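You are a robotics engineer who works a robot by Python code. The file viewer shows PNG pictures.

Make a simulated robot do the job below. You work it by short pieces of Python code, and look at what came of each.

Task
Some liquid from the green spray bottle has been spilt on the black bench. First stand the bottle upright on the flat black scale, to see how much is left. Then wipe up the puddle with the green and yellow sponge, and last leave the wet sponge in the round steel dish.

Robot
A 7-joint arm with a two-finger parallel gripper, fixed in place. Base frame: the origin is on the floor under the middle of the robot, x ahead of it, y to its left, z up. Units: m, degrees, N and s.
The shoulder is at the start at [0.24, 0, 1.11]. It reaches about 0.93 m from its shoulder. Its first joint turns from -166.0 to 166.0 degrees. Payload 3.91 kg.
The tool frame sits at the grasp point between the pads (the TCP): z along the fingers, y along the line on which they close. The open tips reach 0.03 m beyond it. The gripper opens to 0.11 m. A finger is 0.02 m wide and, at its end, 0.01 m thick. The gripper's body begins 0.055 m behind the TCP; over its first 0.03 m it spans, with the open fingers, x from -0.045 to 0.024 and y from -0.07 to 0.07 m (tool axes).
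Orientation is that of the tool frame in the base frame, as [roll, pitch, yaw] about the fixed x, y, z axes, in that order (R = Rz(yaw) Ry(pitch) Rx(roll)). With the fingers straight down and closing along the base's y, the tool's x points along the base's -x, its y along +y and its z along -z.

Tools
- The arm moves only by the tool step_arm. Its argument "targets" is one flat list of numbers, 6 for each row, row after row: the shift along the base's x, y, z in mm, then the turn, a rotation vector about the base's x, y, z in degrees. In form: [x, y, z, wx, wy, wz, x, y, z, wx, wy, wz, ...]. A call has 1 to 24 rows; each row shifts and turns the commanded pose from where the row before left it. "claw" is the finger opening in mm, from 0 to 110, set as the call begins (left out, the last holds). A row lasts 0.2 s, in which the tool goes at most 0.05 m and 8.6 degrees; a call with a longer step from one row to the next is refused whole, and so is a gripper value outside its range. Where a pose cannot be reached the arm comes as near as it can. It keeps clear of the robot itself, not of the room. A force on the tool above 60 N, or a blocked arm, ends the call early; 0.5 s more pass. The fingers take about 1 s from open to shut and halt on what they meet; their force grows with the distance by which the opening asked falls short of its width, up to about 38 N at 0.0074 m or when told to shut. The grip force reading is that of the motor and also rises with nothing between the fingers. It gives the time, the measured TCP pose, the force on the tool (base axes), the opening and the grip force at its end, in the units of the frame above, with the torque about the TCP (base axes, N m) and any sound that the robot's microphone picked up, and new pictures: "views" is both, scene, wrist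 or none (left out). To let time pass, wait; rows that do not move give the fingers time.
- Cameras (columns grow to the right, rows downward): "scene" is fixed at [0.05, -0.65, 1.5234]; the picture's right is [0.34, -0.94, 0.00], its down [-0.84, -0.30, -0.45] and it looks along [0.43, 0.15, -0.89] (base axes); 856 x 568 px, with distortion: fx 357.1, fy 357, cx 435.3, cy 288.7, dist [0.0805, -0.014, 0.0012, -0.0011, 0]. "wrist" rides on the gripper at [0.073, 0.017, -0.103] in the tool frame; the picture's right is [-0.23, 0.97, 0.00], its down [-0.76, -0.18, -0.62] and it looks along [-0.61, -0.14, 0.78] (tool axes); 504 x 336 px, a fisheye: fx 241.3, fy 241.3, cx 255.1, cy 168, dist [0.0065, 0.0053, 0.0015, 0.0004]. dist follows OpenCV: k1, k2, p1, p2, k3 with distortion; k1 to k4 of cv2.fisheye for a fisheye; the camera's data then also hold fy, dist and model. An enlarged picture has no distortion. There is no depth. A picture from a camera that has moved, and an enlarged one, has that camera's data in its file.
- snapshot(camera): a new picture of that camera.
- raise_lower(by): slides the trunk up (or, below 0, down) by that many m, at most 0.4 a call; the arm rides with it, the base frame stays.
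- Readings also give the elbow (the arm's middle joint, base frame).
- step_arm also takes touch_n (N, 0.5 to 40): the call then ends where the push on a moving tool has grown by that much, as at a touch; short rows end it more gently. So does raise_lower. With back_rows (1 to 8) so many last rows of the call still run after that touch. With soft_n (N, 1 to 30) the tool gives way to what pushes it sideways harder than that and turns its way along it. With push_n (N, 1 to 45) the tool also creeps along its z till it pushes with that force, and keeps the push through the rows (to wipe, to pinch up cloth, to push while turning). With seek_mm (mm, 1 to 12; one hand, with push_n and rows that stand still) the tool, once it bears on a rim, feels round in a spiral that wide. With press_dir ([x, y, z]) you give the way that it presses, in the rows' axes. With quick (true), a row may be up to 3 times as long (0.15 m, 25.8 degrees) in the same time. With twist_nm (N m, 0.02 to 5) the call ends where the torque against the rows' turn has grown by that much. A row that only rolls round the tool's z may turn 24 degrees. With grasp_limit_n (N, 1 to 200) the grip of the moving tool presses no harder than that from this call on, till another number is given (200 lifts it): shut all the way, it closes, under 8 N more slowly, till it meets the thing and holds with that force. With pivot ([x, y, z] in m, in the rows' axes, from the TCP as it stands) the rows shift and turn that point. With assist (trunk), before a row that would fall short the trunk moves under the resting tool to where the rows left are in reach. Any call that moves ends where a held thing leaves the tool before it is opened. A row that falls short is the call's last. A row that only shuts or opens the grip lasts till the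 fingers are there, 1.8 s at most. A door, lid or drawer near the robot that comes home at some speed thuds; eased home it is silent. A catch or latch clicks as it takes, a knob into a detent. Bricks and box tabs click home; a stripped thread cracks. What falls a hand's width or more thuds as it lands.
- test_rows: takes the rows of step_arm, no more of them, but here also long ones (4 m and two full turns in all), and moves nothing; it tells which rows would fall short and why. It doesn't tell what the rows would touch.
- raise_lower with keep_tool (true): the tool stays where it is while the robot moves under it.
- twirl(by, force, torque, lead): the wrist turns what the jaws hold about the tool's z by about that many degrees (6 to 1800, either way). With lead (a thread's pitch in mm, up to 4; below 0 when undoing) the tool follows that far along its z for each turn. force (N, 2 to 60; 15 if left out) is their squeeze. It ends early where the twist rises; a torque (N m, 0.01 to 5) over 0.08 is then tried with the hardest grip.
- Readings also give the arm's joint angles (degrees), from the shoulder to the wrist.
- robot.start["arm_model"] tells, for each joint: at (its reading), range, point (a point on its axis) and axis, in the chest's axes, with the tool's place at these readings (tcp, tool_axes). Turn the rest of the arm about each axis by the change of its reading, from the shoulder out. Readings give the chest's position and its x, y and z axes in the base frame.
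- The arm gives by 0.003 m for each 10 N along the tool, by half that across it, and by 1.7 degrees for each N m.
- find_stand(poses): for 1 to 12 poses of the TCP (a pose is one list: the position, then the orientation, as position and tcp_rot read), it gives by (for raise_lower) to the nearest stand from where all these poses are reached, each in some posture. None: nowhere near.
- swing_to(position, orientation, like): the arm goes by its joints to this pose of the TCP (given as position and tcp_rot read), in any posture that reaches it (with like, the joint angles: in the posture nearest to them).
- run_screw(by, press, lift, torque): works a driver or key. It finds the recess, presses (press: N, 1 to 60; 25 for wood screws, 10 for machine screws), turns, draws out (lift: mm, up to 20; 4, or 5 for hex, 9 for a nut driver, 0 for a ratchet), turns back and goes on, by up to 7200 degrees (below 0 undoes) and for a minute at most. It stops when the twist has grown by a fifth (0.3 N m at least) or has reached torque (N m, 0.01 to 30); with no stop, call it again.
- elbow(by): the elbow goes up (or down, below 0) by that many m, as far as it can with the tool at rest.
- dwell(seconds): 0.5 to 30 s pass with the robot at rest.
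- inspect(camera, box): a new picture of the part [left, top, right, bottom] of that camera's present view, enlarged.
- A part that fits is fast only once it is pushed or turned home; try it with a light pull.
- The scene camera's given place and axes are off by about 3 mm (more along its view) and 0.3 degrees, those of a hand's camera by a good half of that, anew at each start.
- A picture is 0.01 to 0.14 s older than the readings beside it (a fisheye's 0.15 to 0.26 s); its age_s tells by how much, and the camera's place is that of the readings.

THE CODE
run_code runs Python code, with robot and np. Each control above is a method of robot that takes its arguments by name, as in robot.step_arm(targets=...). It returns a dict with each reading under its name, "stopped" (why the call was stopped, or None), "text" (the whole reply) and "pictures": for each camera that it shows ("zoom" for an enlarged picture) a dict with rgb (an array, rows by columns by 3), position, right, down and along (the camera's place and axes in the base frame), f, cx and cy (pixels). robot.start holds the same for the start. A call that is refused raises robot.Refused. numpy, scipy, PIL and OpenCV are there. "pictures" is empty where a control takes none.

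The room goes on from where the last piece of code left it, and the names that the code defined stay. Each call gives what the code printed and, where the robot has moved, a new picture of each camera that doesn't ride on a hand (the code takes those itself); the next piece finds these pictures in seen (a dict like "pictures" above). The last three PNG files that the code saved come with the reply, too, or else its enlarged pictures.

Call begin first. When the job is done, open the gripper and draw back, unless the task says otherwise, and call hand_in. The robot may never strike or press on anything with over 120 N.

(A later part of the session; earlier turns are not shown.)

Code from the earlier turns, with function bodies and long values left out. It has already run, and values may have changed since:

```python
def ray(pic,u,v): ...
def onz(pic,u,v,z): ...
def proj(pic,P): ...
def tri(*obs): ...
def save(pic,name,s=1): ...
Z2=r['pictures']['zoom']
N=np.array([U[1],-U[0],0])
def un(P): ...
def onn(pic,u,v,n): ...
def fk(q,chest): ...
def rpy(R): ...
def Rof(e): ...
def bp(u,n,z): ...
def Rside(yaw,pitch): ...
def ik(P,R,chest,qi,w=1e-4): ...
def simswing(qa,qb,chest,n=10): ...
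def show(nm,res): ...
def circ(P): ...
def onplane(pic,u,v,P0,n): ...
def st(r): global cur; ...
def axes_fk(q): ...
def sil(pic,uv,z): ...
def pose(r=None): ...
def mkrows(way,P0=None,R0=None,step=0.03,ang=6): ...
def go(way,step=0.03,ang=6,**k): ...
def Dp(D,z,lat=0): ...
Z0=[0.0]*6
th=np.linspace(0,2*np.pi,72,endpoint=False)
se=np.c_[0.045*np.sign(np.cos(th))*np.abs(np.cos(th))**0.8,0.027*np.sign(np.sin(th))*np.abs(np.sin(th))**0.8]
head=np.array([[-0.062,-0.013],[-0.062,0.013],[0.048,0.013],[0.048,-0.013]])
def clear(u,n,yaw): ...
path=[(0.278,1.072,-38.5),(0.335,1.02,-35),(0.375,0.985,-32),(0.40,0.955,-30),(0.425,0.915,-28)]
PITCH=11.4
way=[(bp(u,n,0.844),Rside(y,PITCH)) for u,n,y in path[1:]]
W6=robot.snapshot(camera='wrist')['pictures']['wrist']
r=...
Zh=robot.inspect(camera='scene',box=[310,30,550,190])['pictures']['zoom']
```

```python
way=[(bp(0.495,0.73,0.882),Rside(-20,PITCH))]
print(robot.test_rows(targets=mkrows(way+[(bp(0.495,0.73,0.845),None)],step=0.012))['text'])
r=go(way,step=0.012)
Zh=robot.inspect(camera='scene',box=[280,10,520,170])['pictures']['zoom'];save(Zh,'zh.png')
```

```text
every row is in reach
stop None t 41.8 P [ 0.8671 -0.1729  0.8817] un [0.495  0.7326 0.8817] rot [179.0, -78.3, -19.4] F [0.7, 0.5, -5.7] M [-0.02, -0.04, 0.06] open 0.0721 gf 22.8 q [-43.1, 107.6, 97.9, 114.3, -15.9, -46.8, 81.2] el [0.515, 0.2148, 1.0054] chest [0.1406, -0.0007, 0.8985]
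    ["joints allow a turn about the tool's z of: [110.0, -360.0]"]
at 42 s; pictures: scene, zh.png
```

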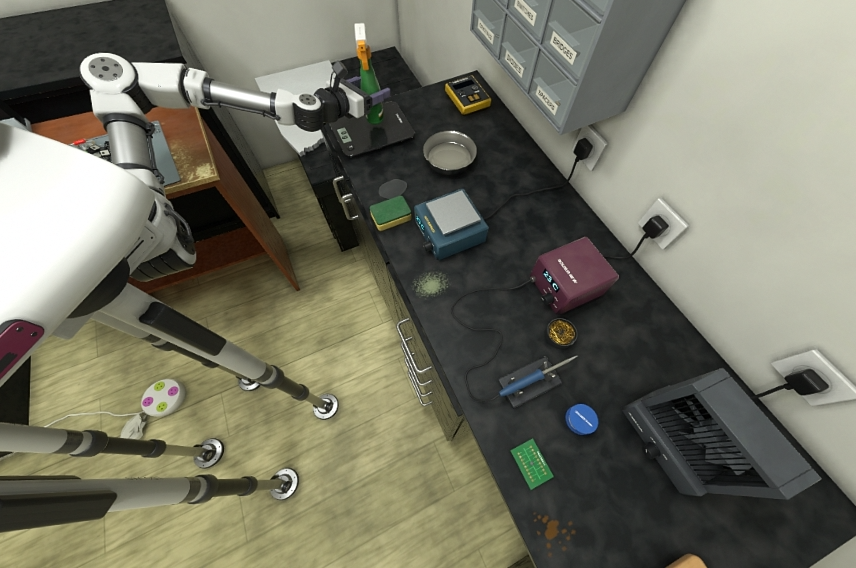

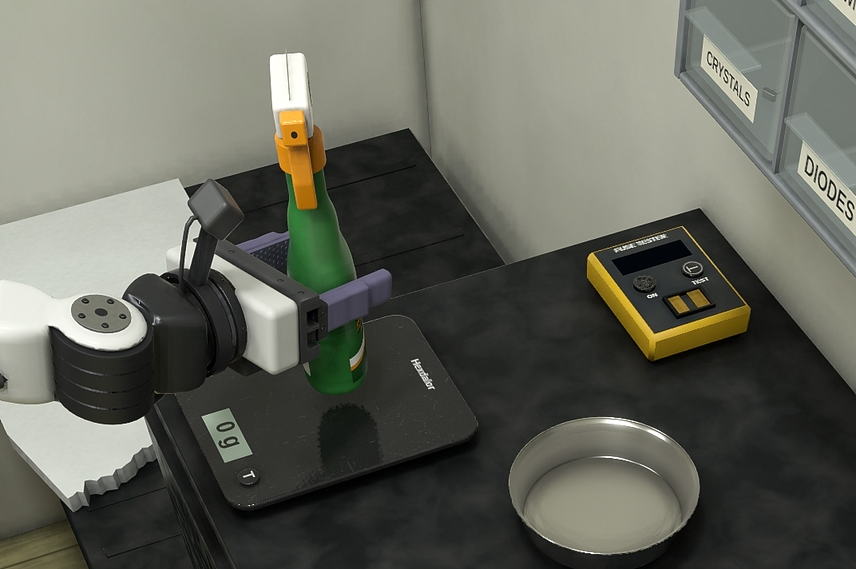

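```python
r=go([(bp(0.495,0.73,0.864),Rside(-20,PITCH))],step=0.005,touch_n=3)
if not r['stopped']:
    r=robot.step_arm(targets=[0,0,-1.2,0,0,0]*24,touch_n=3);st(r)
r=robot.dwell(seconds=0.8);st(r)
Zh=robot.inspect(camera='scene',box=[300,10,480,170])['pictures']['zoom'];save(Zh,'zh.png')
```

```text
stop None t 43.1 P [ 0.8641 -0.1711  0.8643] un [0.4942 0.7292 0.8643] rot [-179.5, -78.7, -20.3] F [-0.1, 0.2, -5.6] M [-0.02, 0.01, -0.03] open 0.0721 gf 23.0 q [-42.9, 105.2, 99.2, 114.9, -12.6, -48.6, 80.6] el [0.5192, 0.2115, 0.9916] chest [0.1406, -0.0007, 0.8985]
    ["joints allow a turn about the tool's z of: [110.0, -360.0]"]
stop stopped in row 16: the force on the tool changed by as much as was asked; the commanded pose now lies on the row's line, as far along as the tool got t 46.7 P [ 0.8641 -0.1705  0.8487] un [0.4946 0.7288 0.8487] rot [-179.5, -78.5, -20.2] F [-0.1, 0.7, -3.3] M [0.0, 0.08, -0.03] open 0.072 gf 22.1 q [-42.8, 103.3, 100.4, 115.0, -10.2, -49.0, 80.2] el [0.5197, 0.2126, 0.9772] chest [0.1405, -0.0006, 0.8985]
    ["joints allow a turn about the tool's z of: [120.0, -360.0]", "stopped in row 16: the force on the tool changed by as much as was asked; the commanded pose now lies on the row's line, as far along as the tool got"]
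stop None t 47.5 P [ 0.8641 -0.1705  0.8487] un [0.4946 0.7288 0.8487] rot [-179.5, -78.5, -20.2] F [-0.2, -0.4, -4.3] M [-0.04, -0.03, -0.02] open 0.072 gf 22.9 q [-42.8, 103.3, 100.4, 115.0, -10.2, -49.0, 80.2] el [0.5197, 0.2126, 0.9772] chest [0.1405, -0.0006, 0.8985]
    ['mean force: [-0.43, 0.1, -3.69]']
at 48 s; pictures: scene, zh.png
```

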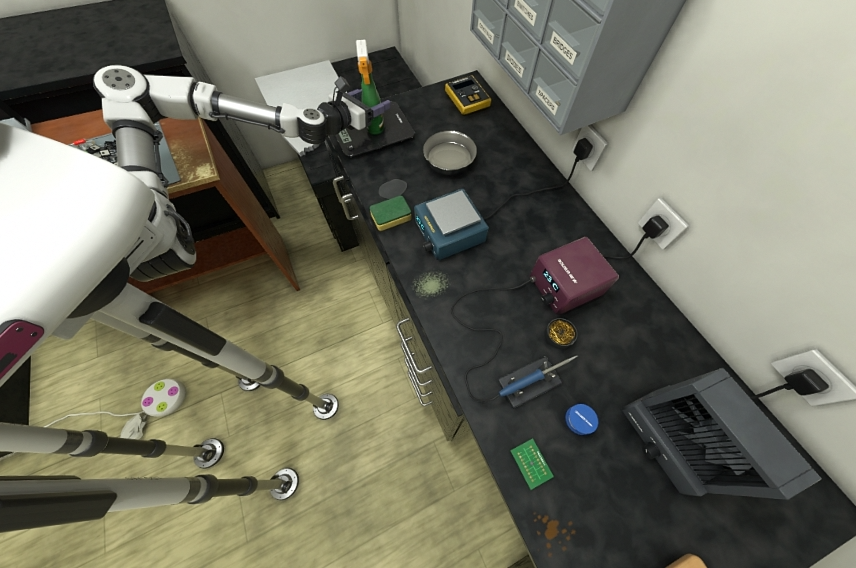

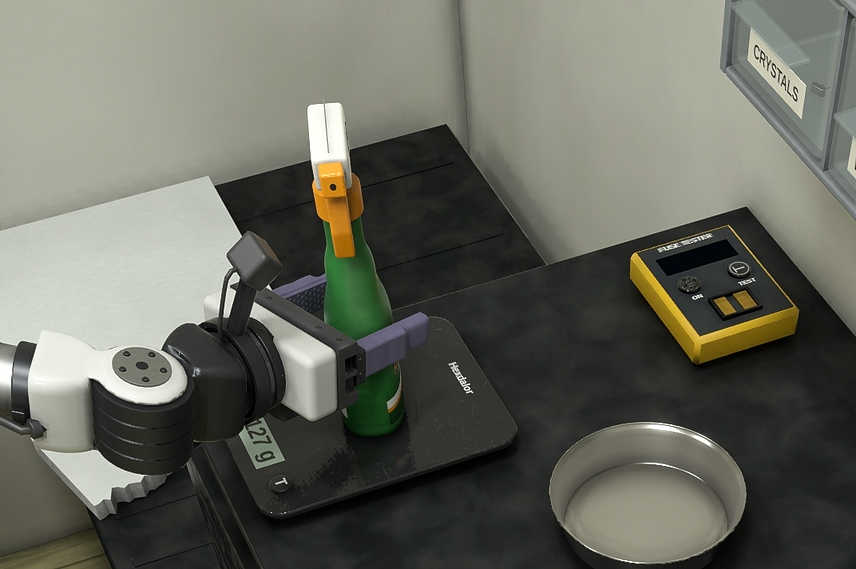

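```python
r=robot.step_arm(targets=[0,0,-0.5,0,0,0]*2+Z0*4);st(r)
r=robot.step_arm(targets=Z0*4,claw=80);st(r)
r=robot.step_arm(targets=Z0*4,claw=110);st(r)
W7=robot.snapshot(camera='wrist')['pictures']['wrist']; save(W7,'w7.png',2)
Zh=robot.inspect(camera='scene',box=[300,10,480,170])['pictures']['zoom'];save(Zh,'zh.png')
```

```text
stop None t 48.8 P [ 0.8637 -0.1707  0.8487] un [0.4942 0.7286 0.8487] rot [-179.8, -78.8, -20.1] F [0.1, -0.2, -0.4] M [-0.01, 0.05, -0.03] open 0.072 gf 23.0 q [-42.8, 103.2, 100.4, 115.0, -10.1, -49.1, 80.2] el [0.5197, 0.2126, 0.9772] chest [0.1403, -0.0006, 0.8986]
    ['mean force: [0.36, 0.48, -1.33]', "joints allow a turn about the tool's z of: [120.0, -360.0]"]
stop None t 51.0 P [ 0.8638 -0.1708  0.8487] un [0.4942 0.7288 0.8487] rot [-179.5, -78.8, -20.1] F [-0.4, 0.3, -0.8] M [0.02, 0.02, 0.0] open 0.08 gf 0.2 q [-42.8, 103.2, 100.4, 115.0, -10.2, -49.0, 80.2] el [0.5197, 0.2126, 0.9772] chest [0.1403, -0.0006, 0.8986]
    ['mean force: [0.08, 0.0, -0.34]', "joints allow a turn about the tool's z of: [120.0, -360.0]"]
stop None t 52.5 P [ 0.8638 -0.1708  0.8486] un [0.4942 0.7288 0.8486] rot [-179.5, -78.8, -20.1] F [0.2, 0.2, -0.1] M [0.0, -0.01, 0.05] open 0.11 gf 0.0 q [-42.8, 103.2, 100.4, 115.0, -10.1, -49.0, 80.2] el [0.5197, 0.2126, 0.9772] chest [0.1403, -0.0006, 0.8986]
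    ['mean force: [0.0, 0.3, 0.05]', "joints allow a turn about the tool's z of: [120.0, -360.0]"]
at 52 s; pictures: scene, w7.png, zh.png
```

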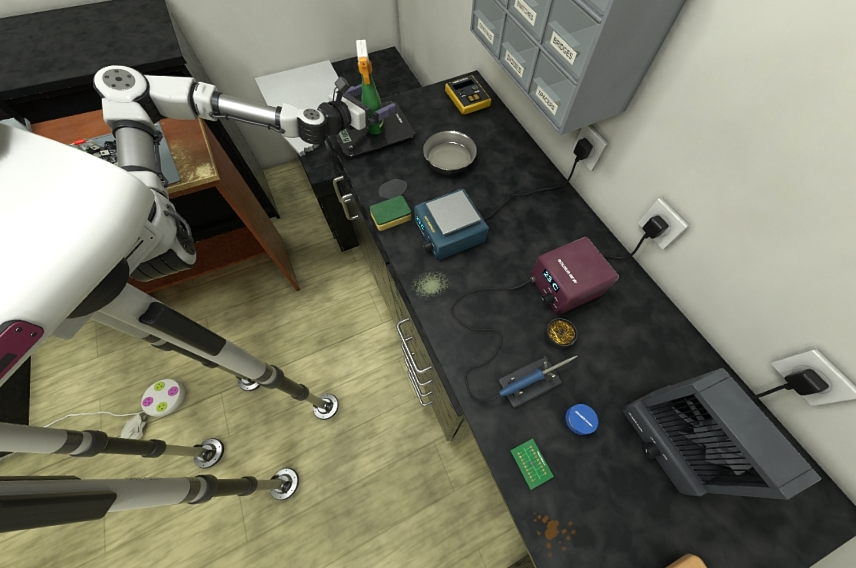

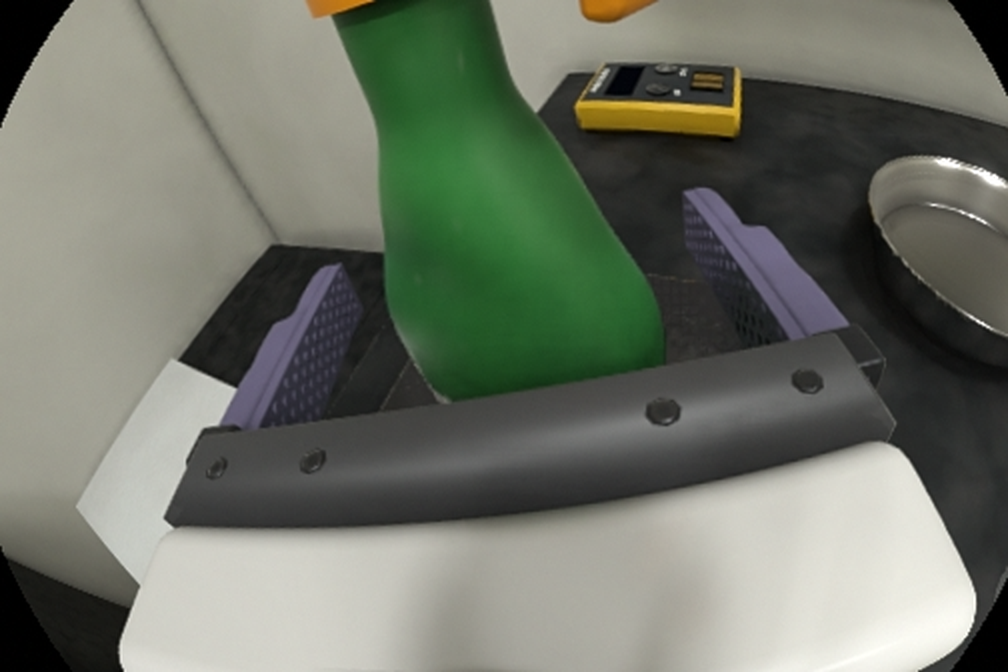

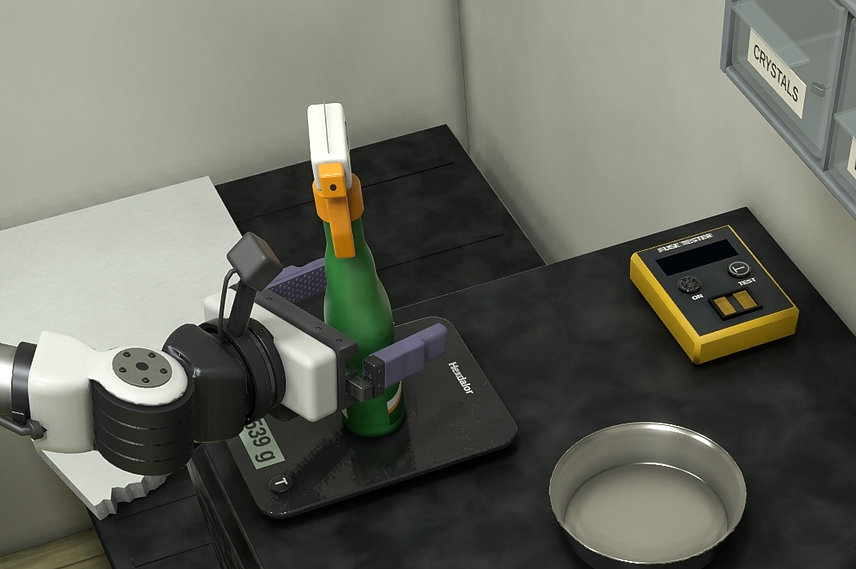

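```python
P,R=pose()
way=[(P-R[:,2]*0.10,R)]
print(robot.test_rows(targets=mkrows(way,step=0.012))['text'])
r=go(way,step=0.01,touch_n=4)
r=robot.dwell(seconds=2);st(r)
W7=robot.snapshot(camera='wrist')['pictures']['wrist']; save(W7,'w7.png',2)
Zh=robot.inspect(camera='scene',box=[300,10,480,170])['pictures']['zoom'];save(Zh,'zh.png')
Z3=robot.inspect(camera='scene',box=[345,165,445,240])['pictures']['zoom'];save(Z3,'z3.png')
```

```text
every row is in reach
stop None t 56.8 P [ 0.7727 -0.1375  0.8677] un [0.4528 0.6411 0.8677] rot [-179.7, -78.7, -19.9] F [-0.6, 0.6, -0.9] M [-0.01, -0.01, 0.01] open 0.11 gf 0.1 q [-54.4, 106.7, 95.9, 133.3, -11.7, -55.6, 78.8] el [0.4707, 0.2603, 0.9995] chest [0.1403, -0.0006, 0.8986]
    ["joints allow a turn about the tool's z of: [110.0, -350.0]"]
stop None t 58.8 P [ 0.7728 -0.1378  0.8675] un [0.4527 0.6413 0.8675] rot [-179.6, -78.7, -20.0] F [-0.5, -0.1, 0.5] M [0.02, -0.02, -0.04] open 0.11 gf 0.1 q [-54.4, 106.7, 95.9, 133.3, -11.7, -55.6, 78.9] el [0.4707, 0.2603, 0.9995] chest [0.1403, -0.0006, 0.8986]
    ['mean force: [0.19, 0.04, -0.12]']
at 59 s; pictures: scene, w7.png, zh.png, z3.png
```

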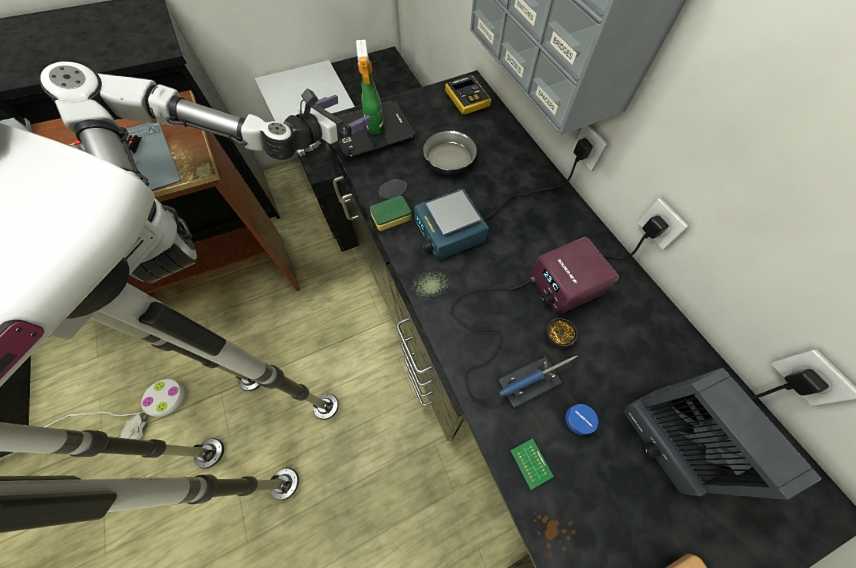

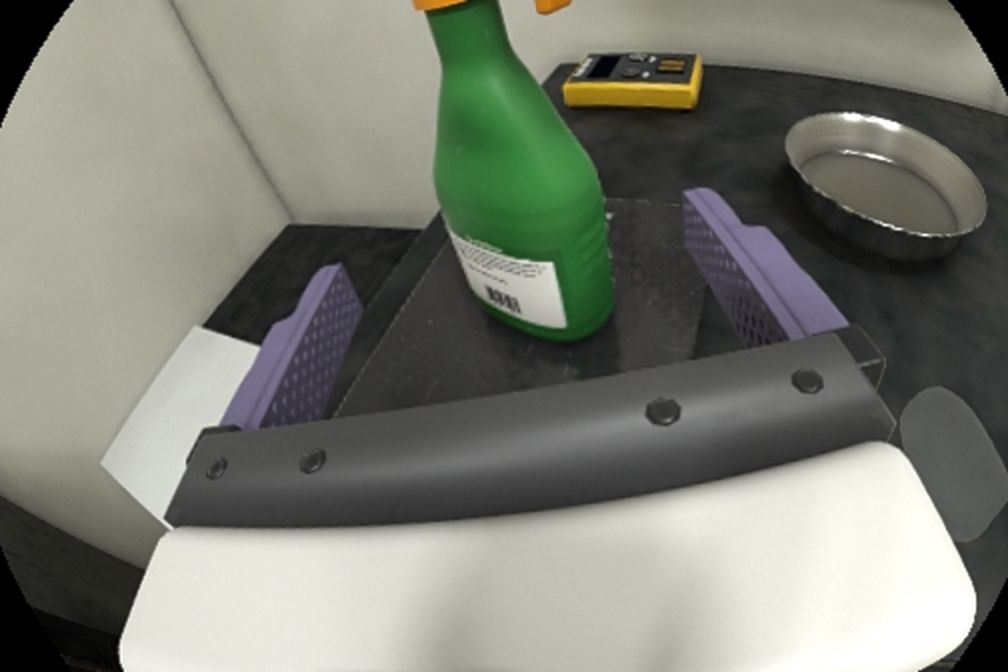

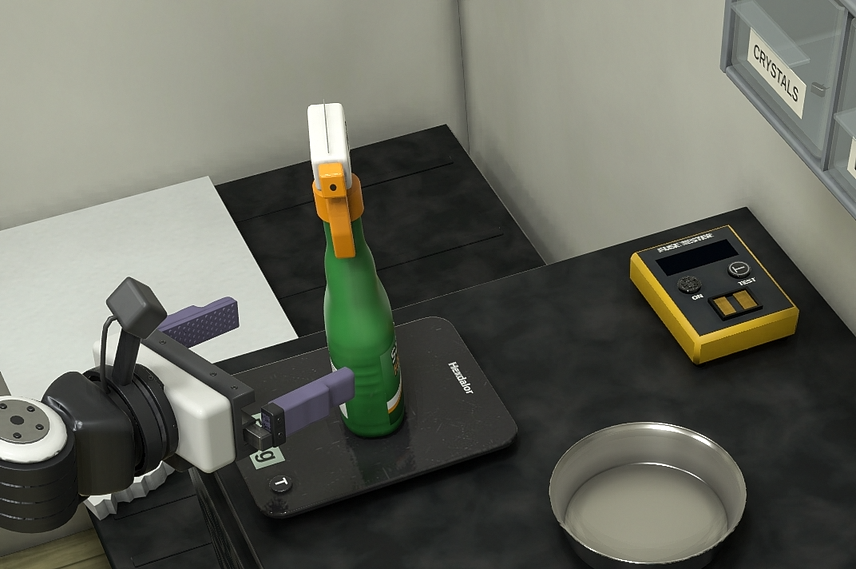

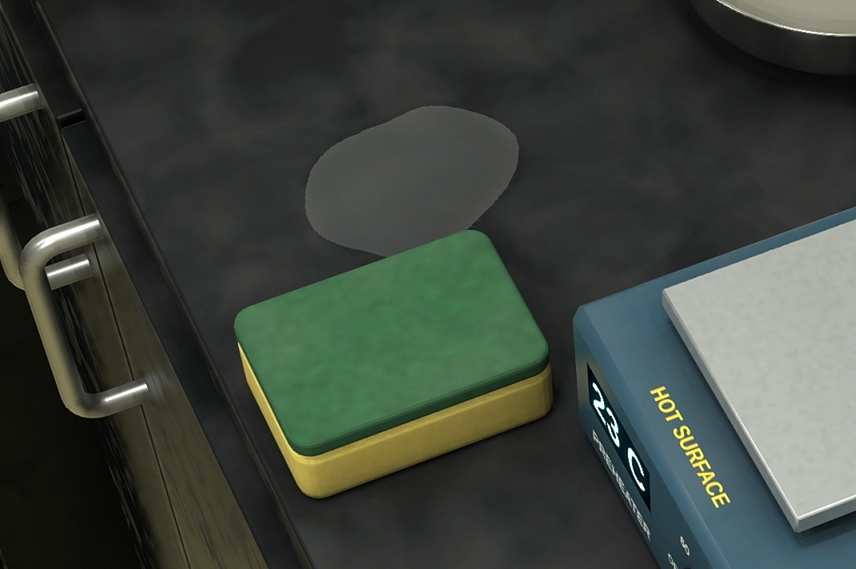

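```python
zb=0.756
print('base',[un(onz(Z3,*uv,zb)) for uv in [(308,503),(556,412)]])
for z in (0.785,0.79,0.795):
    print(z,[un(onz(Z3,*uv,z))[:2] for uv in [(299,456),(554,359),(481,225),(228,314)]])
pud=[(305,200),(315,162),(345,138),(385,122),(425,106),(465,109),(505,126),(519,155),(505,192),(470,228),(385,255),(340,245),(313,228)]
PU=np.array([un(onz(Z3,*uv,zb)) for uv in pud]);print(PU[:,:2],PU.min(0),PU.max(0))
print('edge',un(onz(Z3,310,560,zb)),un(onz(Z3,60,50,zb)))
print('hp',un(onz(Z3,578,308,0.822)))
```

```text
base [array([0.146 , 0.6017, 0.756 ]), array([0.1456, 0.6942, 0.756 ])]
0.785 [array([0.1437, 0.602 ]), array([0.145 , 0.6951]), array([0.21  , 0.6953]), array([0.2103, 0.6014])]
0.79 [array([0.1399, 0.6013]), array([0.1412, 0.6937]), array([0.2057, 0.694 ]), array([0.206 , 0.6007])]
0.795 [array([0.136 , 0.6005]), array([0.1373, 0.6924]), array([0.2014, 0.6927]), array([0.2017, 0.6   ])]
[[0.2729 0.6494]
 [0.2884 0.6593]
 [0.2946 0.6736]
 [0.2956 0.6899]
 [0.2967 0.7064]
 [0.289  0.7193]
 [0.2749 0.7295]
 [0.2597 0.7287]
 [0.2455 0.7171]
 [0.2352 0.6989]
 [0.2365 0.6663]
 [0.2477 0.6533]
 [0.2593 0.6473]] [0.2352 0.6473 0.756 ] [0.2967 0.7295 0.756 ]
edge [0.1236 0.5939 0.756 ] [0.3811 0.5921 0.756 ]
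hp [0.1325 0.7006 0.822 ]
at 59 s; pictures: none, as the robot has not moved
```

```python
yawN=np.degrees(np.arctan2(N[1],N[0]))
way=[(bp(0.39,0.635,0.87),Rside(-24,16)),(bp(0.31,0.64,0.88),Rside(-34,32))]
t=robot.test_rows(targets=mkrows(way,step=0.015,ang=3))['text'];print(t)
if 'every row' in t:
    go(way,step=0.015,ang=3)
    r=robot.raise_lower(by=0.15);st(r)
Zh=robot.inspect(camera='scene',box=[320,95,420,165])['pictures']['zoom'];save(Zh,'zh.png')
```

```text
every row is in reach
stop None t 61.7 P [ 0.6705 -0.2372  0.8797] un [0.31   0.6401 0.8797] rot [179.9, -58.0, -34.1] F [-0.3, -0.1, -0.2] M [-0.02, 0.01, -0.01] open 0.11 gf 0.1 q [-46.1, 108.6, 79.7, 136.7, -53.7, -58.5, 102.6] el [0.501, 0.2203, 1.0188] chest [0.1404, 0.0003, 0.8978]
    ["joints allow a turn about the tool's z of: [80.0, -350.0]"]
stop None t 64.1 P [ 0.6709 -0.2362  1.0302] un [0.311  0.6397 1.0302] rot [179.9, -58.0, -34.1] F [0.0, 0.7, -1.1] M [0.03, -0.01, -0.04] open 0.11 gf 0.1 q [-46.1, 108.2, 80.0, 136.9, -53.2, -58.7, 102.6] el [0.5031, 0.2223, 1.1665] chest [0.1405, 0.0005, 1.0492]
at 64 s; pictures: scene, zh.png
```

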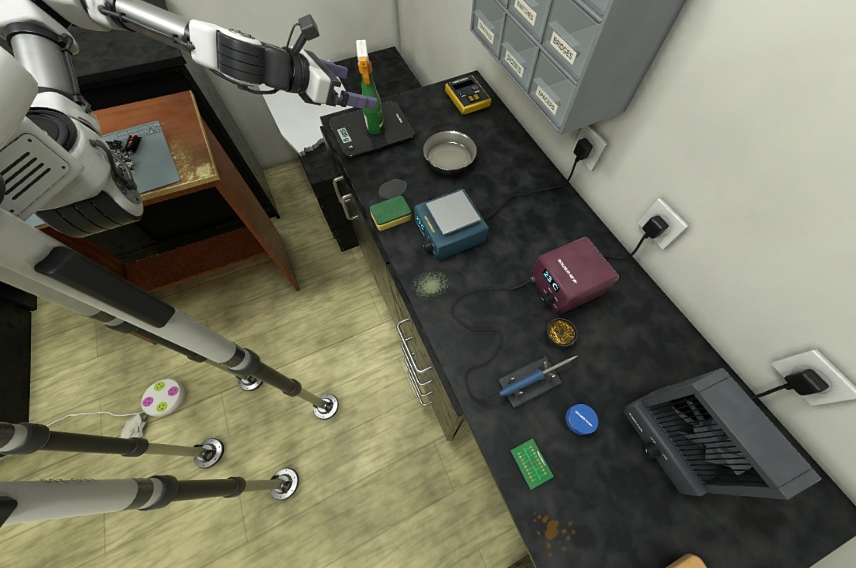

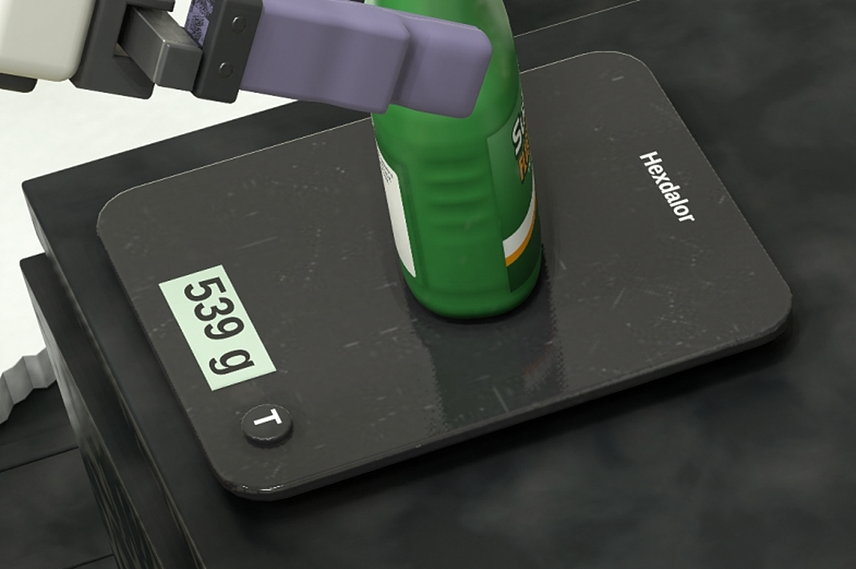

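```python
RS=Rside(yawN,76)
way=[(bp(0.20,0.65,0.95),RS),(bp(0.1775,0.645,0.875),RS)]
t=robot.test_rows(targets=mkrows(way+[(bp(0.1775,0.645,0.795),RS),(bp(0.33,0.69,0.795),RS),(bp(0.289,0.87,0.85),RS),(bp(0.289,0.87,0.795),RS)],step=0.05,ang=8))['text'];print(t)
if 'every row' in t:
    go(way,step=0.02,ang=4)
W8=robot.snapshot(camera='wrist')['pictures']['wrist']; save(W8,'w8.png',2)
Zh=robot.inspect(camera='scene',box=[300,120,500,270])['pictures']['zoom'];save(Zh,'zh.png')
```

```text
every row is in reach
stop None t 67.7 P [ 0.578  -0.3341  0.8748] un [0.1761 0.644  0.8748] rot [180.0, -14.1, -45.1] F [0.0, -1.1, 0.2] M [0.03, 0.0, 0.01] open 0.11 gf 0.1 q [-14.8, 101.9, 93.2, 119.0, -86.5, -74.4, 119.3] el [0.5869, 0.0555, 1.1189] chest [0.1404, 0.0005, 1.0487]
    ["joints allow a turn about the tool's z of: [50.0, -290.0]"]
at 68 s; pictures: scene, w8.png, zh.png
```

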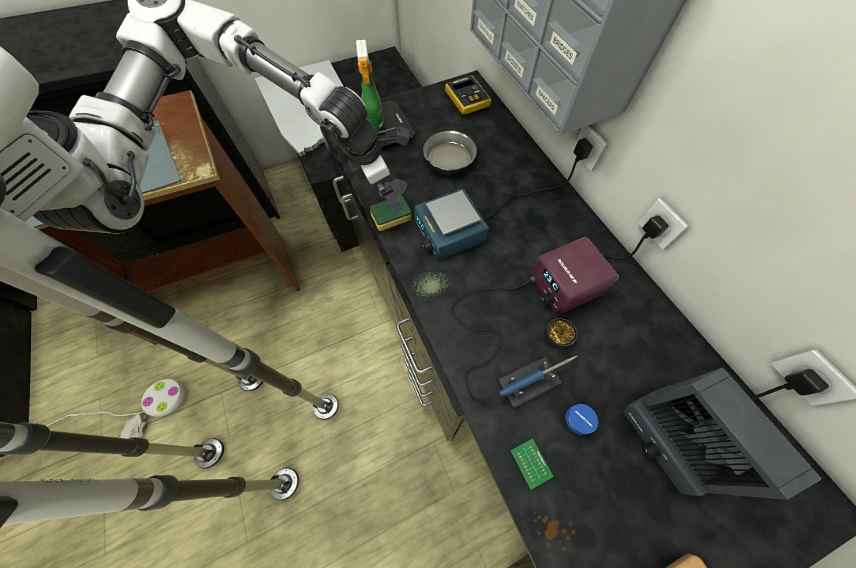

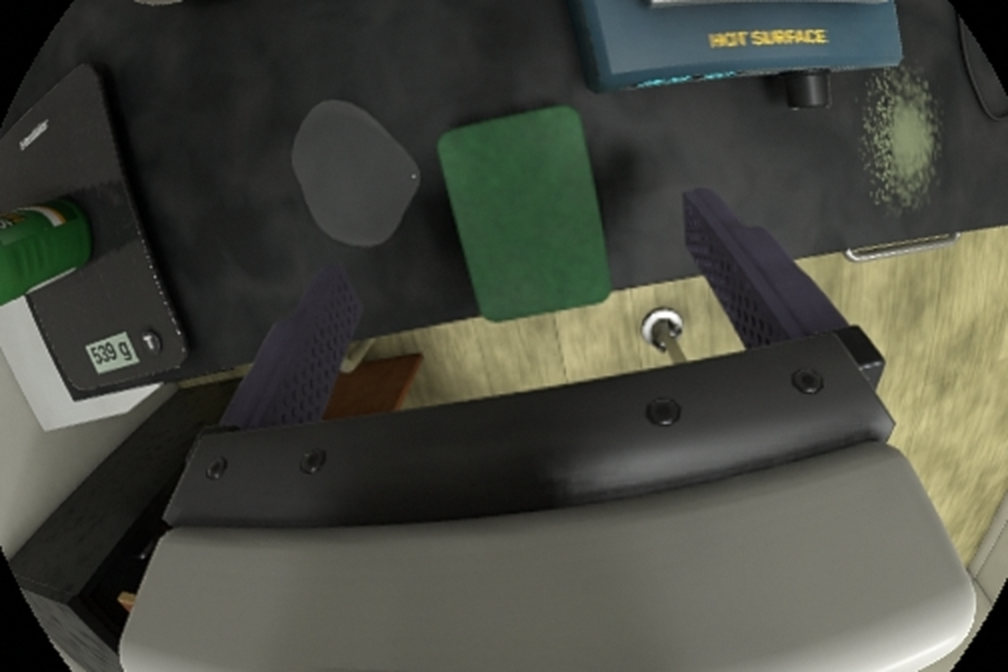

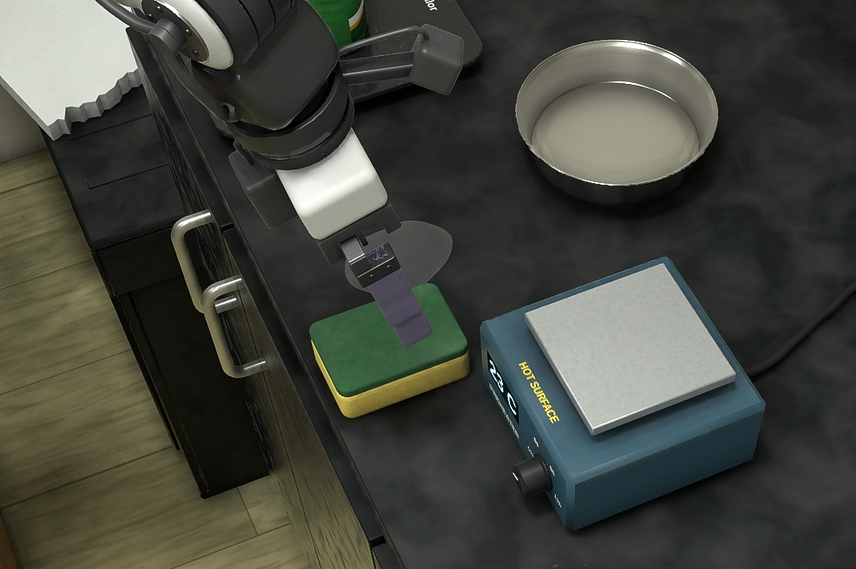

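```python
wc={'fr':(613,301),'br':(578,102),'bl':(436,135),'fl':(483,325)}
sc={'fr':(299,456),'br':(554,359),'bl':(481,225),'fl':(228,314)}
for k in wc: show(k,tri((W8,wc[k][0]/2,wc[k][1]/2),(Z3,*sc[k])))
pw=[(292,160),(300,122),(330,100),(362,108),(392,138),(419,176),(408,208),(385,240),(358,246),(328,235),(305,198)]
for z in (0.752,0.756,0.76):
    A=np.array([un(onz(W8,a/2,b/2,z)) for a,b in pw]);B=np.array([un(onz(Z3,*uv,z)) for uv in pud]);print(z,A.min(0),A.max(0),B.min(0),B.max(0))
```

```text
fr [ 0.5256 -0.3299  0.7848] [0.1418 0.6041 0.7848] [0.0027, 0.0027]
br [ 0.5892 -0.3953  0.7897] [0.1411 0.6954 0.7897] [0.0016, 0.0016]
bl [ 0.6302 -0.3531  0.7959] [0.1999 0.6942 0.7959] [0.0019, 0.0019]
fl [ 0.57   -0.2855  0.7871] [0.2046 0.6038 0.7871] [0.0041, 0.0041]
0.752 [0.2219 0.6512 0.752 ] [0.2883 0.7312 0.752 ] [0.2386 0.6481 0.752 ] [0.3004 0.7308 0.752 ]
0.756 [0.2209 0.6518 0.756 ] [0.2861 0.7305 0.756 ] [0.2352 0.6473 0.756 ] [0.2967 0.7295 0.756 ]
0.76 [0.2198 0.6525 0.76  ] [0.284  0.7298 0.76  ] [0.2317 0.6465 0.76  ] [0.2929 0.7283 0.76  ]
at 68 s; pictures: none, as the robot has not moved
```

```python
W8z=robot.inspect(camera='wrist',box=[135,10,325,180])['pictures']['zoom'];save(W8z,'w8z.png',2)
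go([(bp(0.28,0.665,0.875),RS)],step=0.02)
r=robot.dwell(seconds=0.5)
W9=robot.snapshot(camera='wrist')['pictures']['wrist']; save(W9,'w9.png',2)
W9z=robot.inspect(camera='wrist',box=[215,10,405,180])['pictures']['zoom'];save(W9z,'w9z.png',2)
```

```text
stop None t 69.4 P [ 0.6671 -0.277   0.8747] un [0.2796 0.666  0.8747] rot [179.9, -14.1, -45.6] F [0.1, -0.2, 0.9] M [-0.05, 0.03, -0.03] open 0.11 gf 0.1 q [-24.5, 99.9, 93.4, 112.1, -88.4, -72.7, 136.8] el [0.5767, 0.1178, 1.1089] chest [0.1397, -0.0001, 1.0501]
    ["joints allow a turn about the tool's z of: [30.0, -310.0]"]
at 70 s; pictures: scene, w8z.png, w9.png, w9z.png
```

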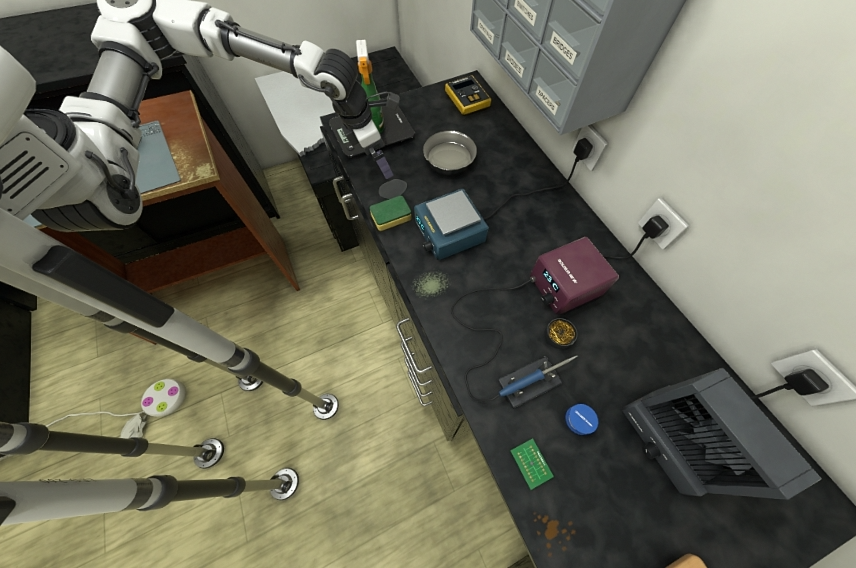

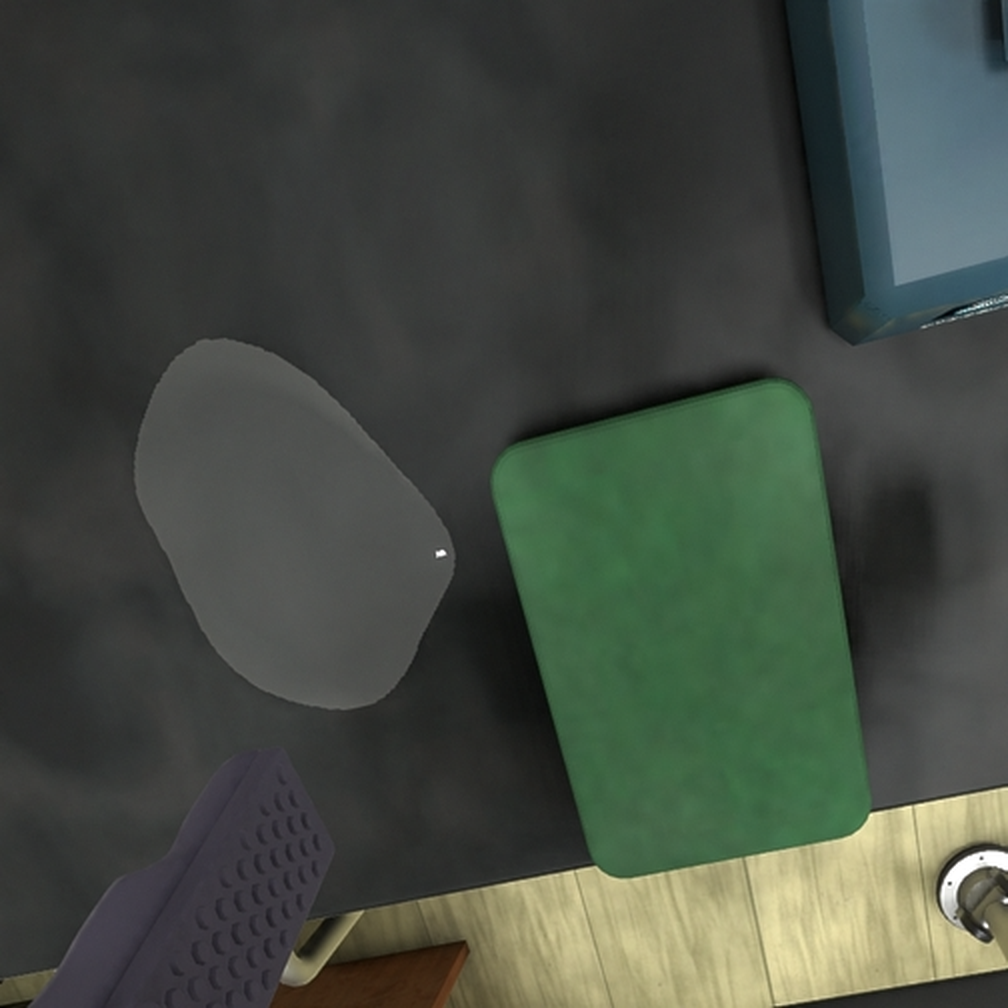

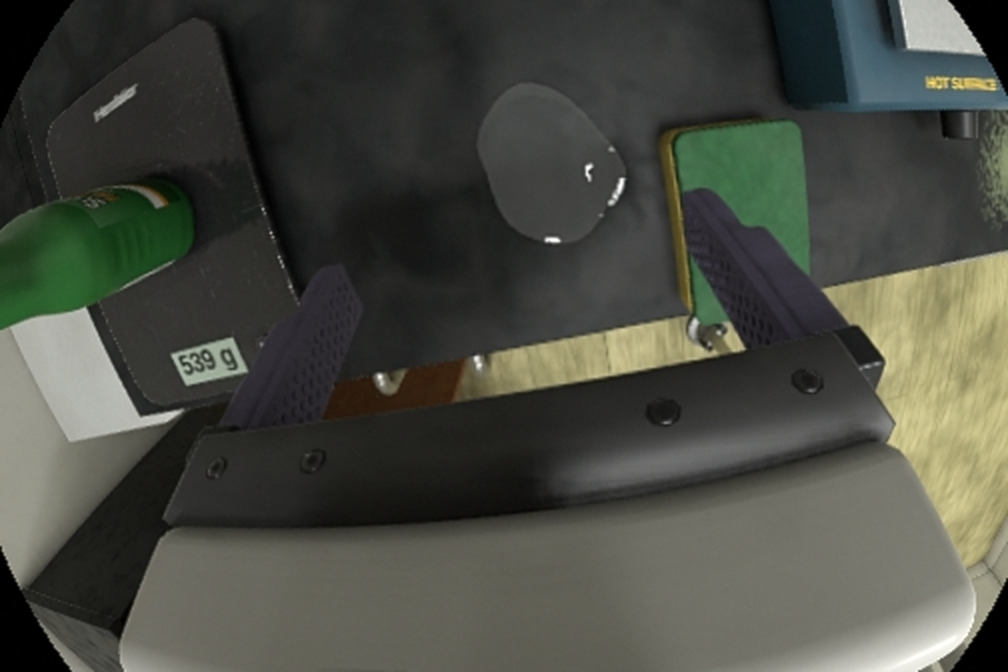

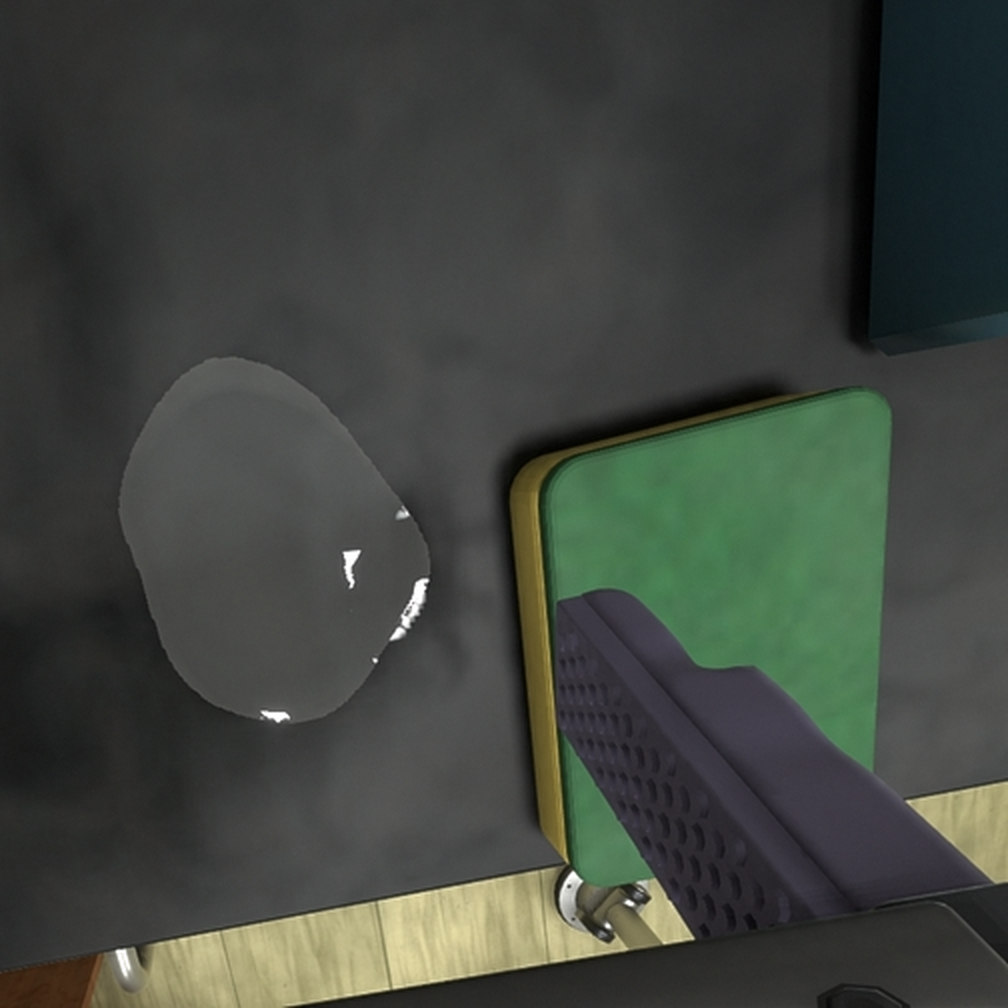

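```python
h=lambda pic,a,b:(pic,a/2,b/2)
show('pud right',tri(h(W8z,455,560),h(W9z,430,562)))
show('pud top',tri(h(W8z,215,339),h(W9z,226,357)))
show('pud left',tri(h(W8z,135,470),h(W9z,120,505)))
show('sp br',tri(h(W8z,800,388),h(W9z,882,395)))
show('sp bl',tri(h(W8z,501,461),h(W9z,553,473)))
show('sp fl',tri(h(W8z,604,872),h(W9z,583,880)))
for z in (0.783,0.787):
    print([un(onz(W8z,a/2,b/2,z)) for a,b in [(812,370),(485,450),(598,884),(874,830)]])
```

```text
pud right [ 0.6368 -0.3258  0.7424] [0.2237 0.6794 0.7424] [0.0023, 0.0023]
pud top [ 0.7032 -0.3375  0.7418] [0.2628 0.7344 0.7418] [0.0013, 0.0013]
pud left [ 0.7098 -0.2993  0.7385] [0.2943 0.7118 0.7385] [0.0008, 0.0008]
sp br [ 0.5897 -0.3955  0.7762] [0.1413 0.6958 0.7762] [0.0013, 0.0013]
sp bl [ 0.6326 -0.3532  0.7713] [0.2015 0.6959 0.7713] [0.0011, 0.0011]
sp fl [ 0.5689 -0.2883  0.7745] [0.2019 0.605  0.7745] [0.0004, 0.0004]
[array([0.1395, 0.6968, 0.783 ]), array([0.2019, 0.6971, 0.783 ]), array([0.2023, 0.6053, 0.783 ]), array([0.14  , 0.6061, 0.783 ])]
[array([0.1398, 0.6967, 0.787 ]), array([0.2011, 0.697 , 0.787 ]), array([0.2015, 0.6069, 0.787 ]), array([0.1403, 0.6077, 0.787 ])]
at 70 s; pictures: none, as the robot has not moved
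```

```python
go([(bp(0.345,0.655,0.84),RS)],step=0.02,claw=20)
r=go([(bp(0.345,0.655,0.80),RS)],step=0.005,touch_n=2.5)
if not r['stopped']:
    r=robot.step_arm(targets=[0,0,-1.5,0,0,0]*24,touch_n=2.5);st(r)
zt=r['position'][2]
r=robot.step_arm(targets=[0,0,10,0,0,0]*7);st(r)
print(zt, zt-0.03*np.sin(np.radians(76))-0.01*np.cos(np.radians(76)))
```

```text
stop None t 71.6 P [ 0.7076 -0.2238  0.8397] un [0.3458 0.6566 0.8397] rot [-180.0, -14.3, -45.2] F [-0.1, 0.2, 0.2] M [-0.02, 0.01, 0.0] open 0.0652 gf 0.1 q [-31.0, 97.1, 96.8, 110.1, -86.2, -69.4, 144.8] el [0.5663, 0.1544, 1.0899] chest [0.1409, 0.0002, 1.0504]
    ["joints allow a turn about the tool's z of: [20.0, -320.0]"]
stop None t 73.7 P [ 0.7039 -0.2213  0.7996] un [0.345  0.6523 0.7996] rot [-179.8, -13.7, -45.2] F [-0.2, -0.4, -0.1] M [0.0, 0.04, -0.02] open 0.0198 gf 0.1 q [-30.4, 94.5, 100.9, 109.9, -82.2, -67.0, 143.7] el [0.5658, 0.1524, 1.07] chest [0.141, 0.0002, 1.05]
    ["joints allow a turn about the tool's z of: [20.0, -340.0]"]
stop stopped in row 14: the force on the tool changed by as much as was asked; the commanded pose now lies on the row's line, as far along as the tool got t 77.0 P [ 0.7038 -0.2229  0.7816] un [0.3438 0.6533 0.7816] rot [-179.9, -13.8, -45.3] F [0.2, 0.6, 1.1] M [-0.01, 0.03, 0.03] open 0.0198 gf 0.1 q [-30.2, 92.9, 102.4, 109.4, -80.2, -66.1, 143.5] el [0.5702, 0.1488, 1.0604] chest [0.1408, 0.0002, 1.05]
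    ["joints allow a turn about the tool's z of: [30.0, -340.0]", "stopped in row 14: the force on the tool changed by as much as was asked; the commanded pose now lies on the row's line, as far along as the tool got"]
stop None t 78.9 P [ 0.7048 -0.2216  0.8499] un [0.3454 0.6531 0.8499] rot [-179.9, -13.8, -45.2] F [-0.1, 0.3, -0.5] M [-0.02, 0.02, 0.0] open 0.0198 gf 0.0 q [-31.2, 97.9, 95.4, 110.3, -87.5, -70.9, 145.0] el [0.563, 0.1536, 1.0967] chest [0.1414, 0.0006, 1.0497]
    ["joints allow a turn about the tool's z of: [20.0, -320.0]"]
0.7816 0.7500719092557233
at 79 s; pictures: scene
```

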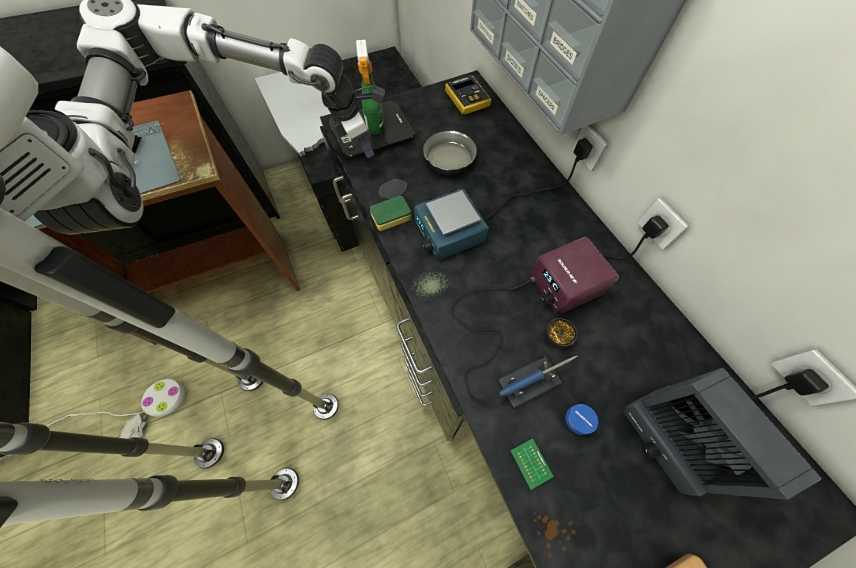

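```python
go([(bp(0.171,0.645,0.85),RS)],step=0.025,claw=92)
r=go([(bp(0.171,0.645,0.81),RS)],step=0.005,touch_n=3)
r=go([(bp(0.171,0.645,0.7915),RS)],step=0.004,touch_n=3)
Wa=robot.snapshot(camera='wrist')['pictures']['wrist']; save(Wa,'wa.png',2)
if not r['stopped']:
    r=robot.step_arm(targets=Z0*8,claw=0,grasp_limit_n=12);st(r)
Wb=robot.snapshot(camera='wrist')['pictures']['wrist']; save(Wb,'wb.png',2)
Zh=robot.inspect(camera='scene',box=[335,150,455,240])['pictures']['zoom'];save(Zh,'zh.png')
```

```text
stop None t 80.7 P [ 0.575  -0.3372  0.8524] un [0.1718 0.6441 0.8524] rot [-179.8, -13.7, -45.3] F [-1.0, 0.9, 0.2] M [0.01, 0.01, -0.02] open 0.092 gf 0.0 q [-13.7, 98.8, 95.3, 118.9, -82.8, -74.5, 118.4] el [0.597, 0.0494, 1.1015] chest [0.1405, 0.0, 1.051]
    ["joints allow a turn about the tool's z of: [50.0, -300.0]"]
stop None t 82.9 P [ 0.5741 -0.3397  0.8084] un [0.1694 0.6452 0.8084] rot [179.9, -14.2, -45.4] F [0.0, 0.0, 0.2] M [-0.02, -0.02, 0.0] open 0.092 gf 0.0 q [-12.9, 96.0, 100.0, 118.6, -77.7, -71.4, 117.0] el [0.5963, 0.044, 1.0805] chest [0.1392, -0.0006, 1.0488]
    ["joints allow a turn about the tool's z of: [50.0, -310.0]"]
stop None t 84.4 P [ 0.5765 -0.3388  0.7934] un [0.1717 0.6463 0.7934] rot [179.9, -14.3, -45.4] F [0.3, 0.0, -0.4] M [-0.03, -0.03, 0.0] open 0.092 gf 0.0 q [-12.8, 95.2, 102.3, 118.4, -75.7, -69.8, 116.5] el [0.5965, 0.0454, 1.0742] chest [0.139, 0.0002, 1.0485]
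    ["joints allow a turn about the tool's z of: [50.0, -310.0]"]
stop None t 91.0 P [ 0.5766 -0.3388  0.7938] un [0.1718 0.6463 0.7938] rot [179.8, -14.3, -45.4] F [0.3, -0.3, 2.9] M [0.01, -0.01, 0.02] open 0.0364 gf 9.4 q [-12.9, 95.1, 102.1, 118.4, -75.8, -69.9, 116.6] el [0.5962, 0.0465, 1.0772] chest [0.1388, 0.0002, 1.0485]
    ['mean force: [0.02, 0.09, 1.17]', "joints allow a turn about the tool's z of: [50.0, -310.0]"]
at 91 s; pictures: scene, wa.png, wb.png, zh.png
```

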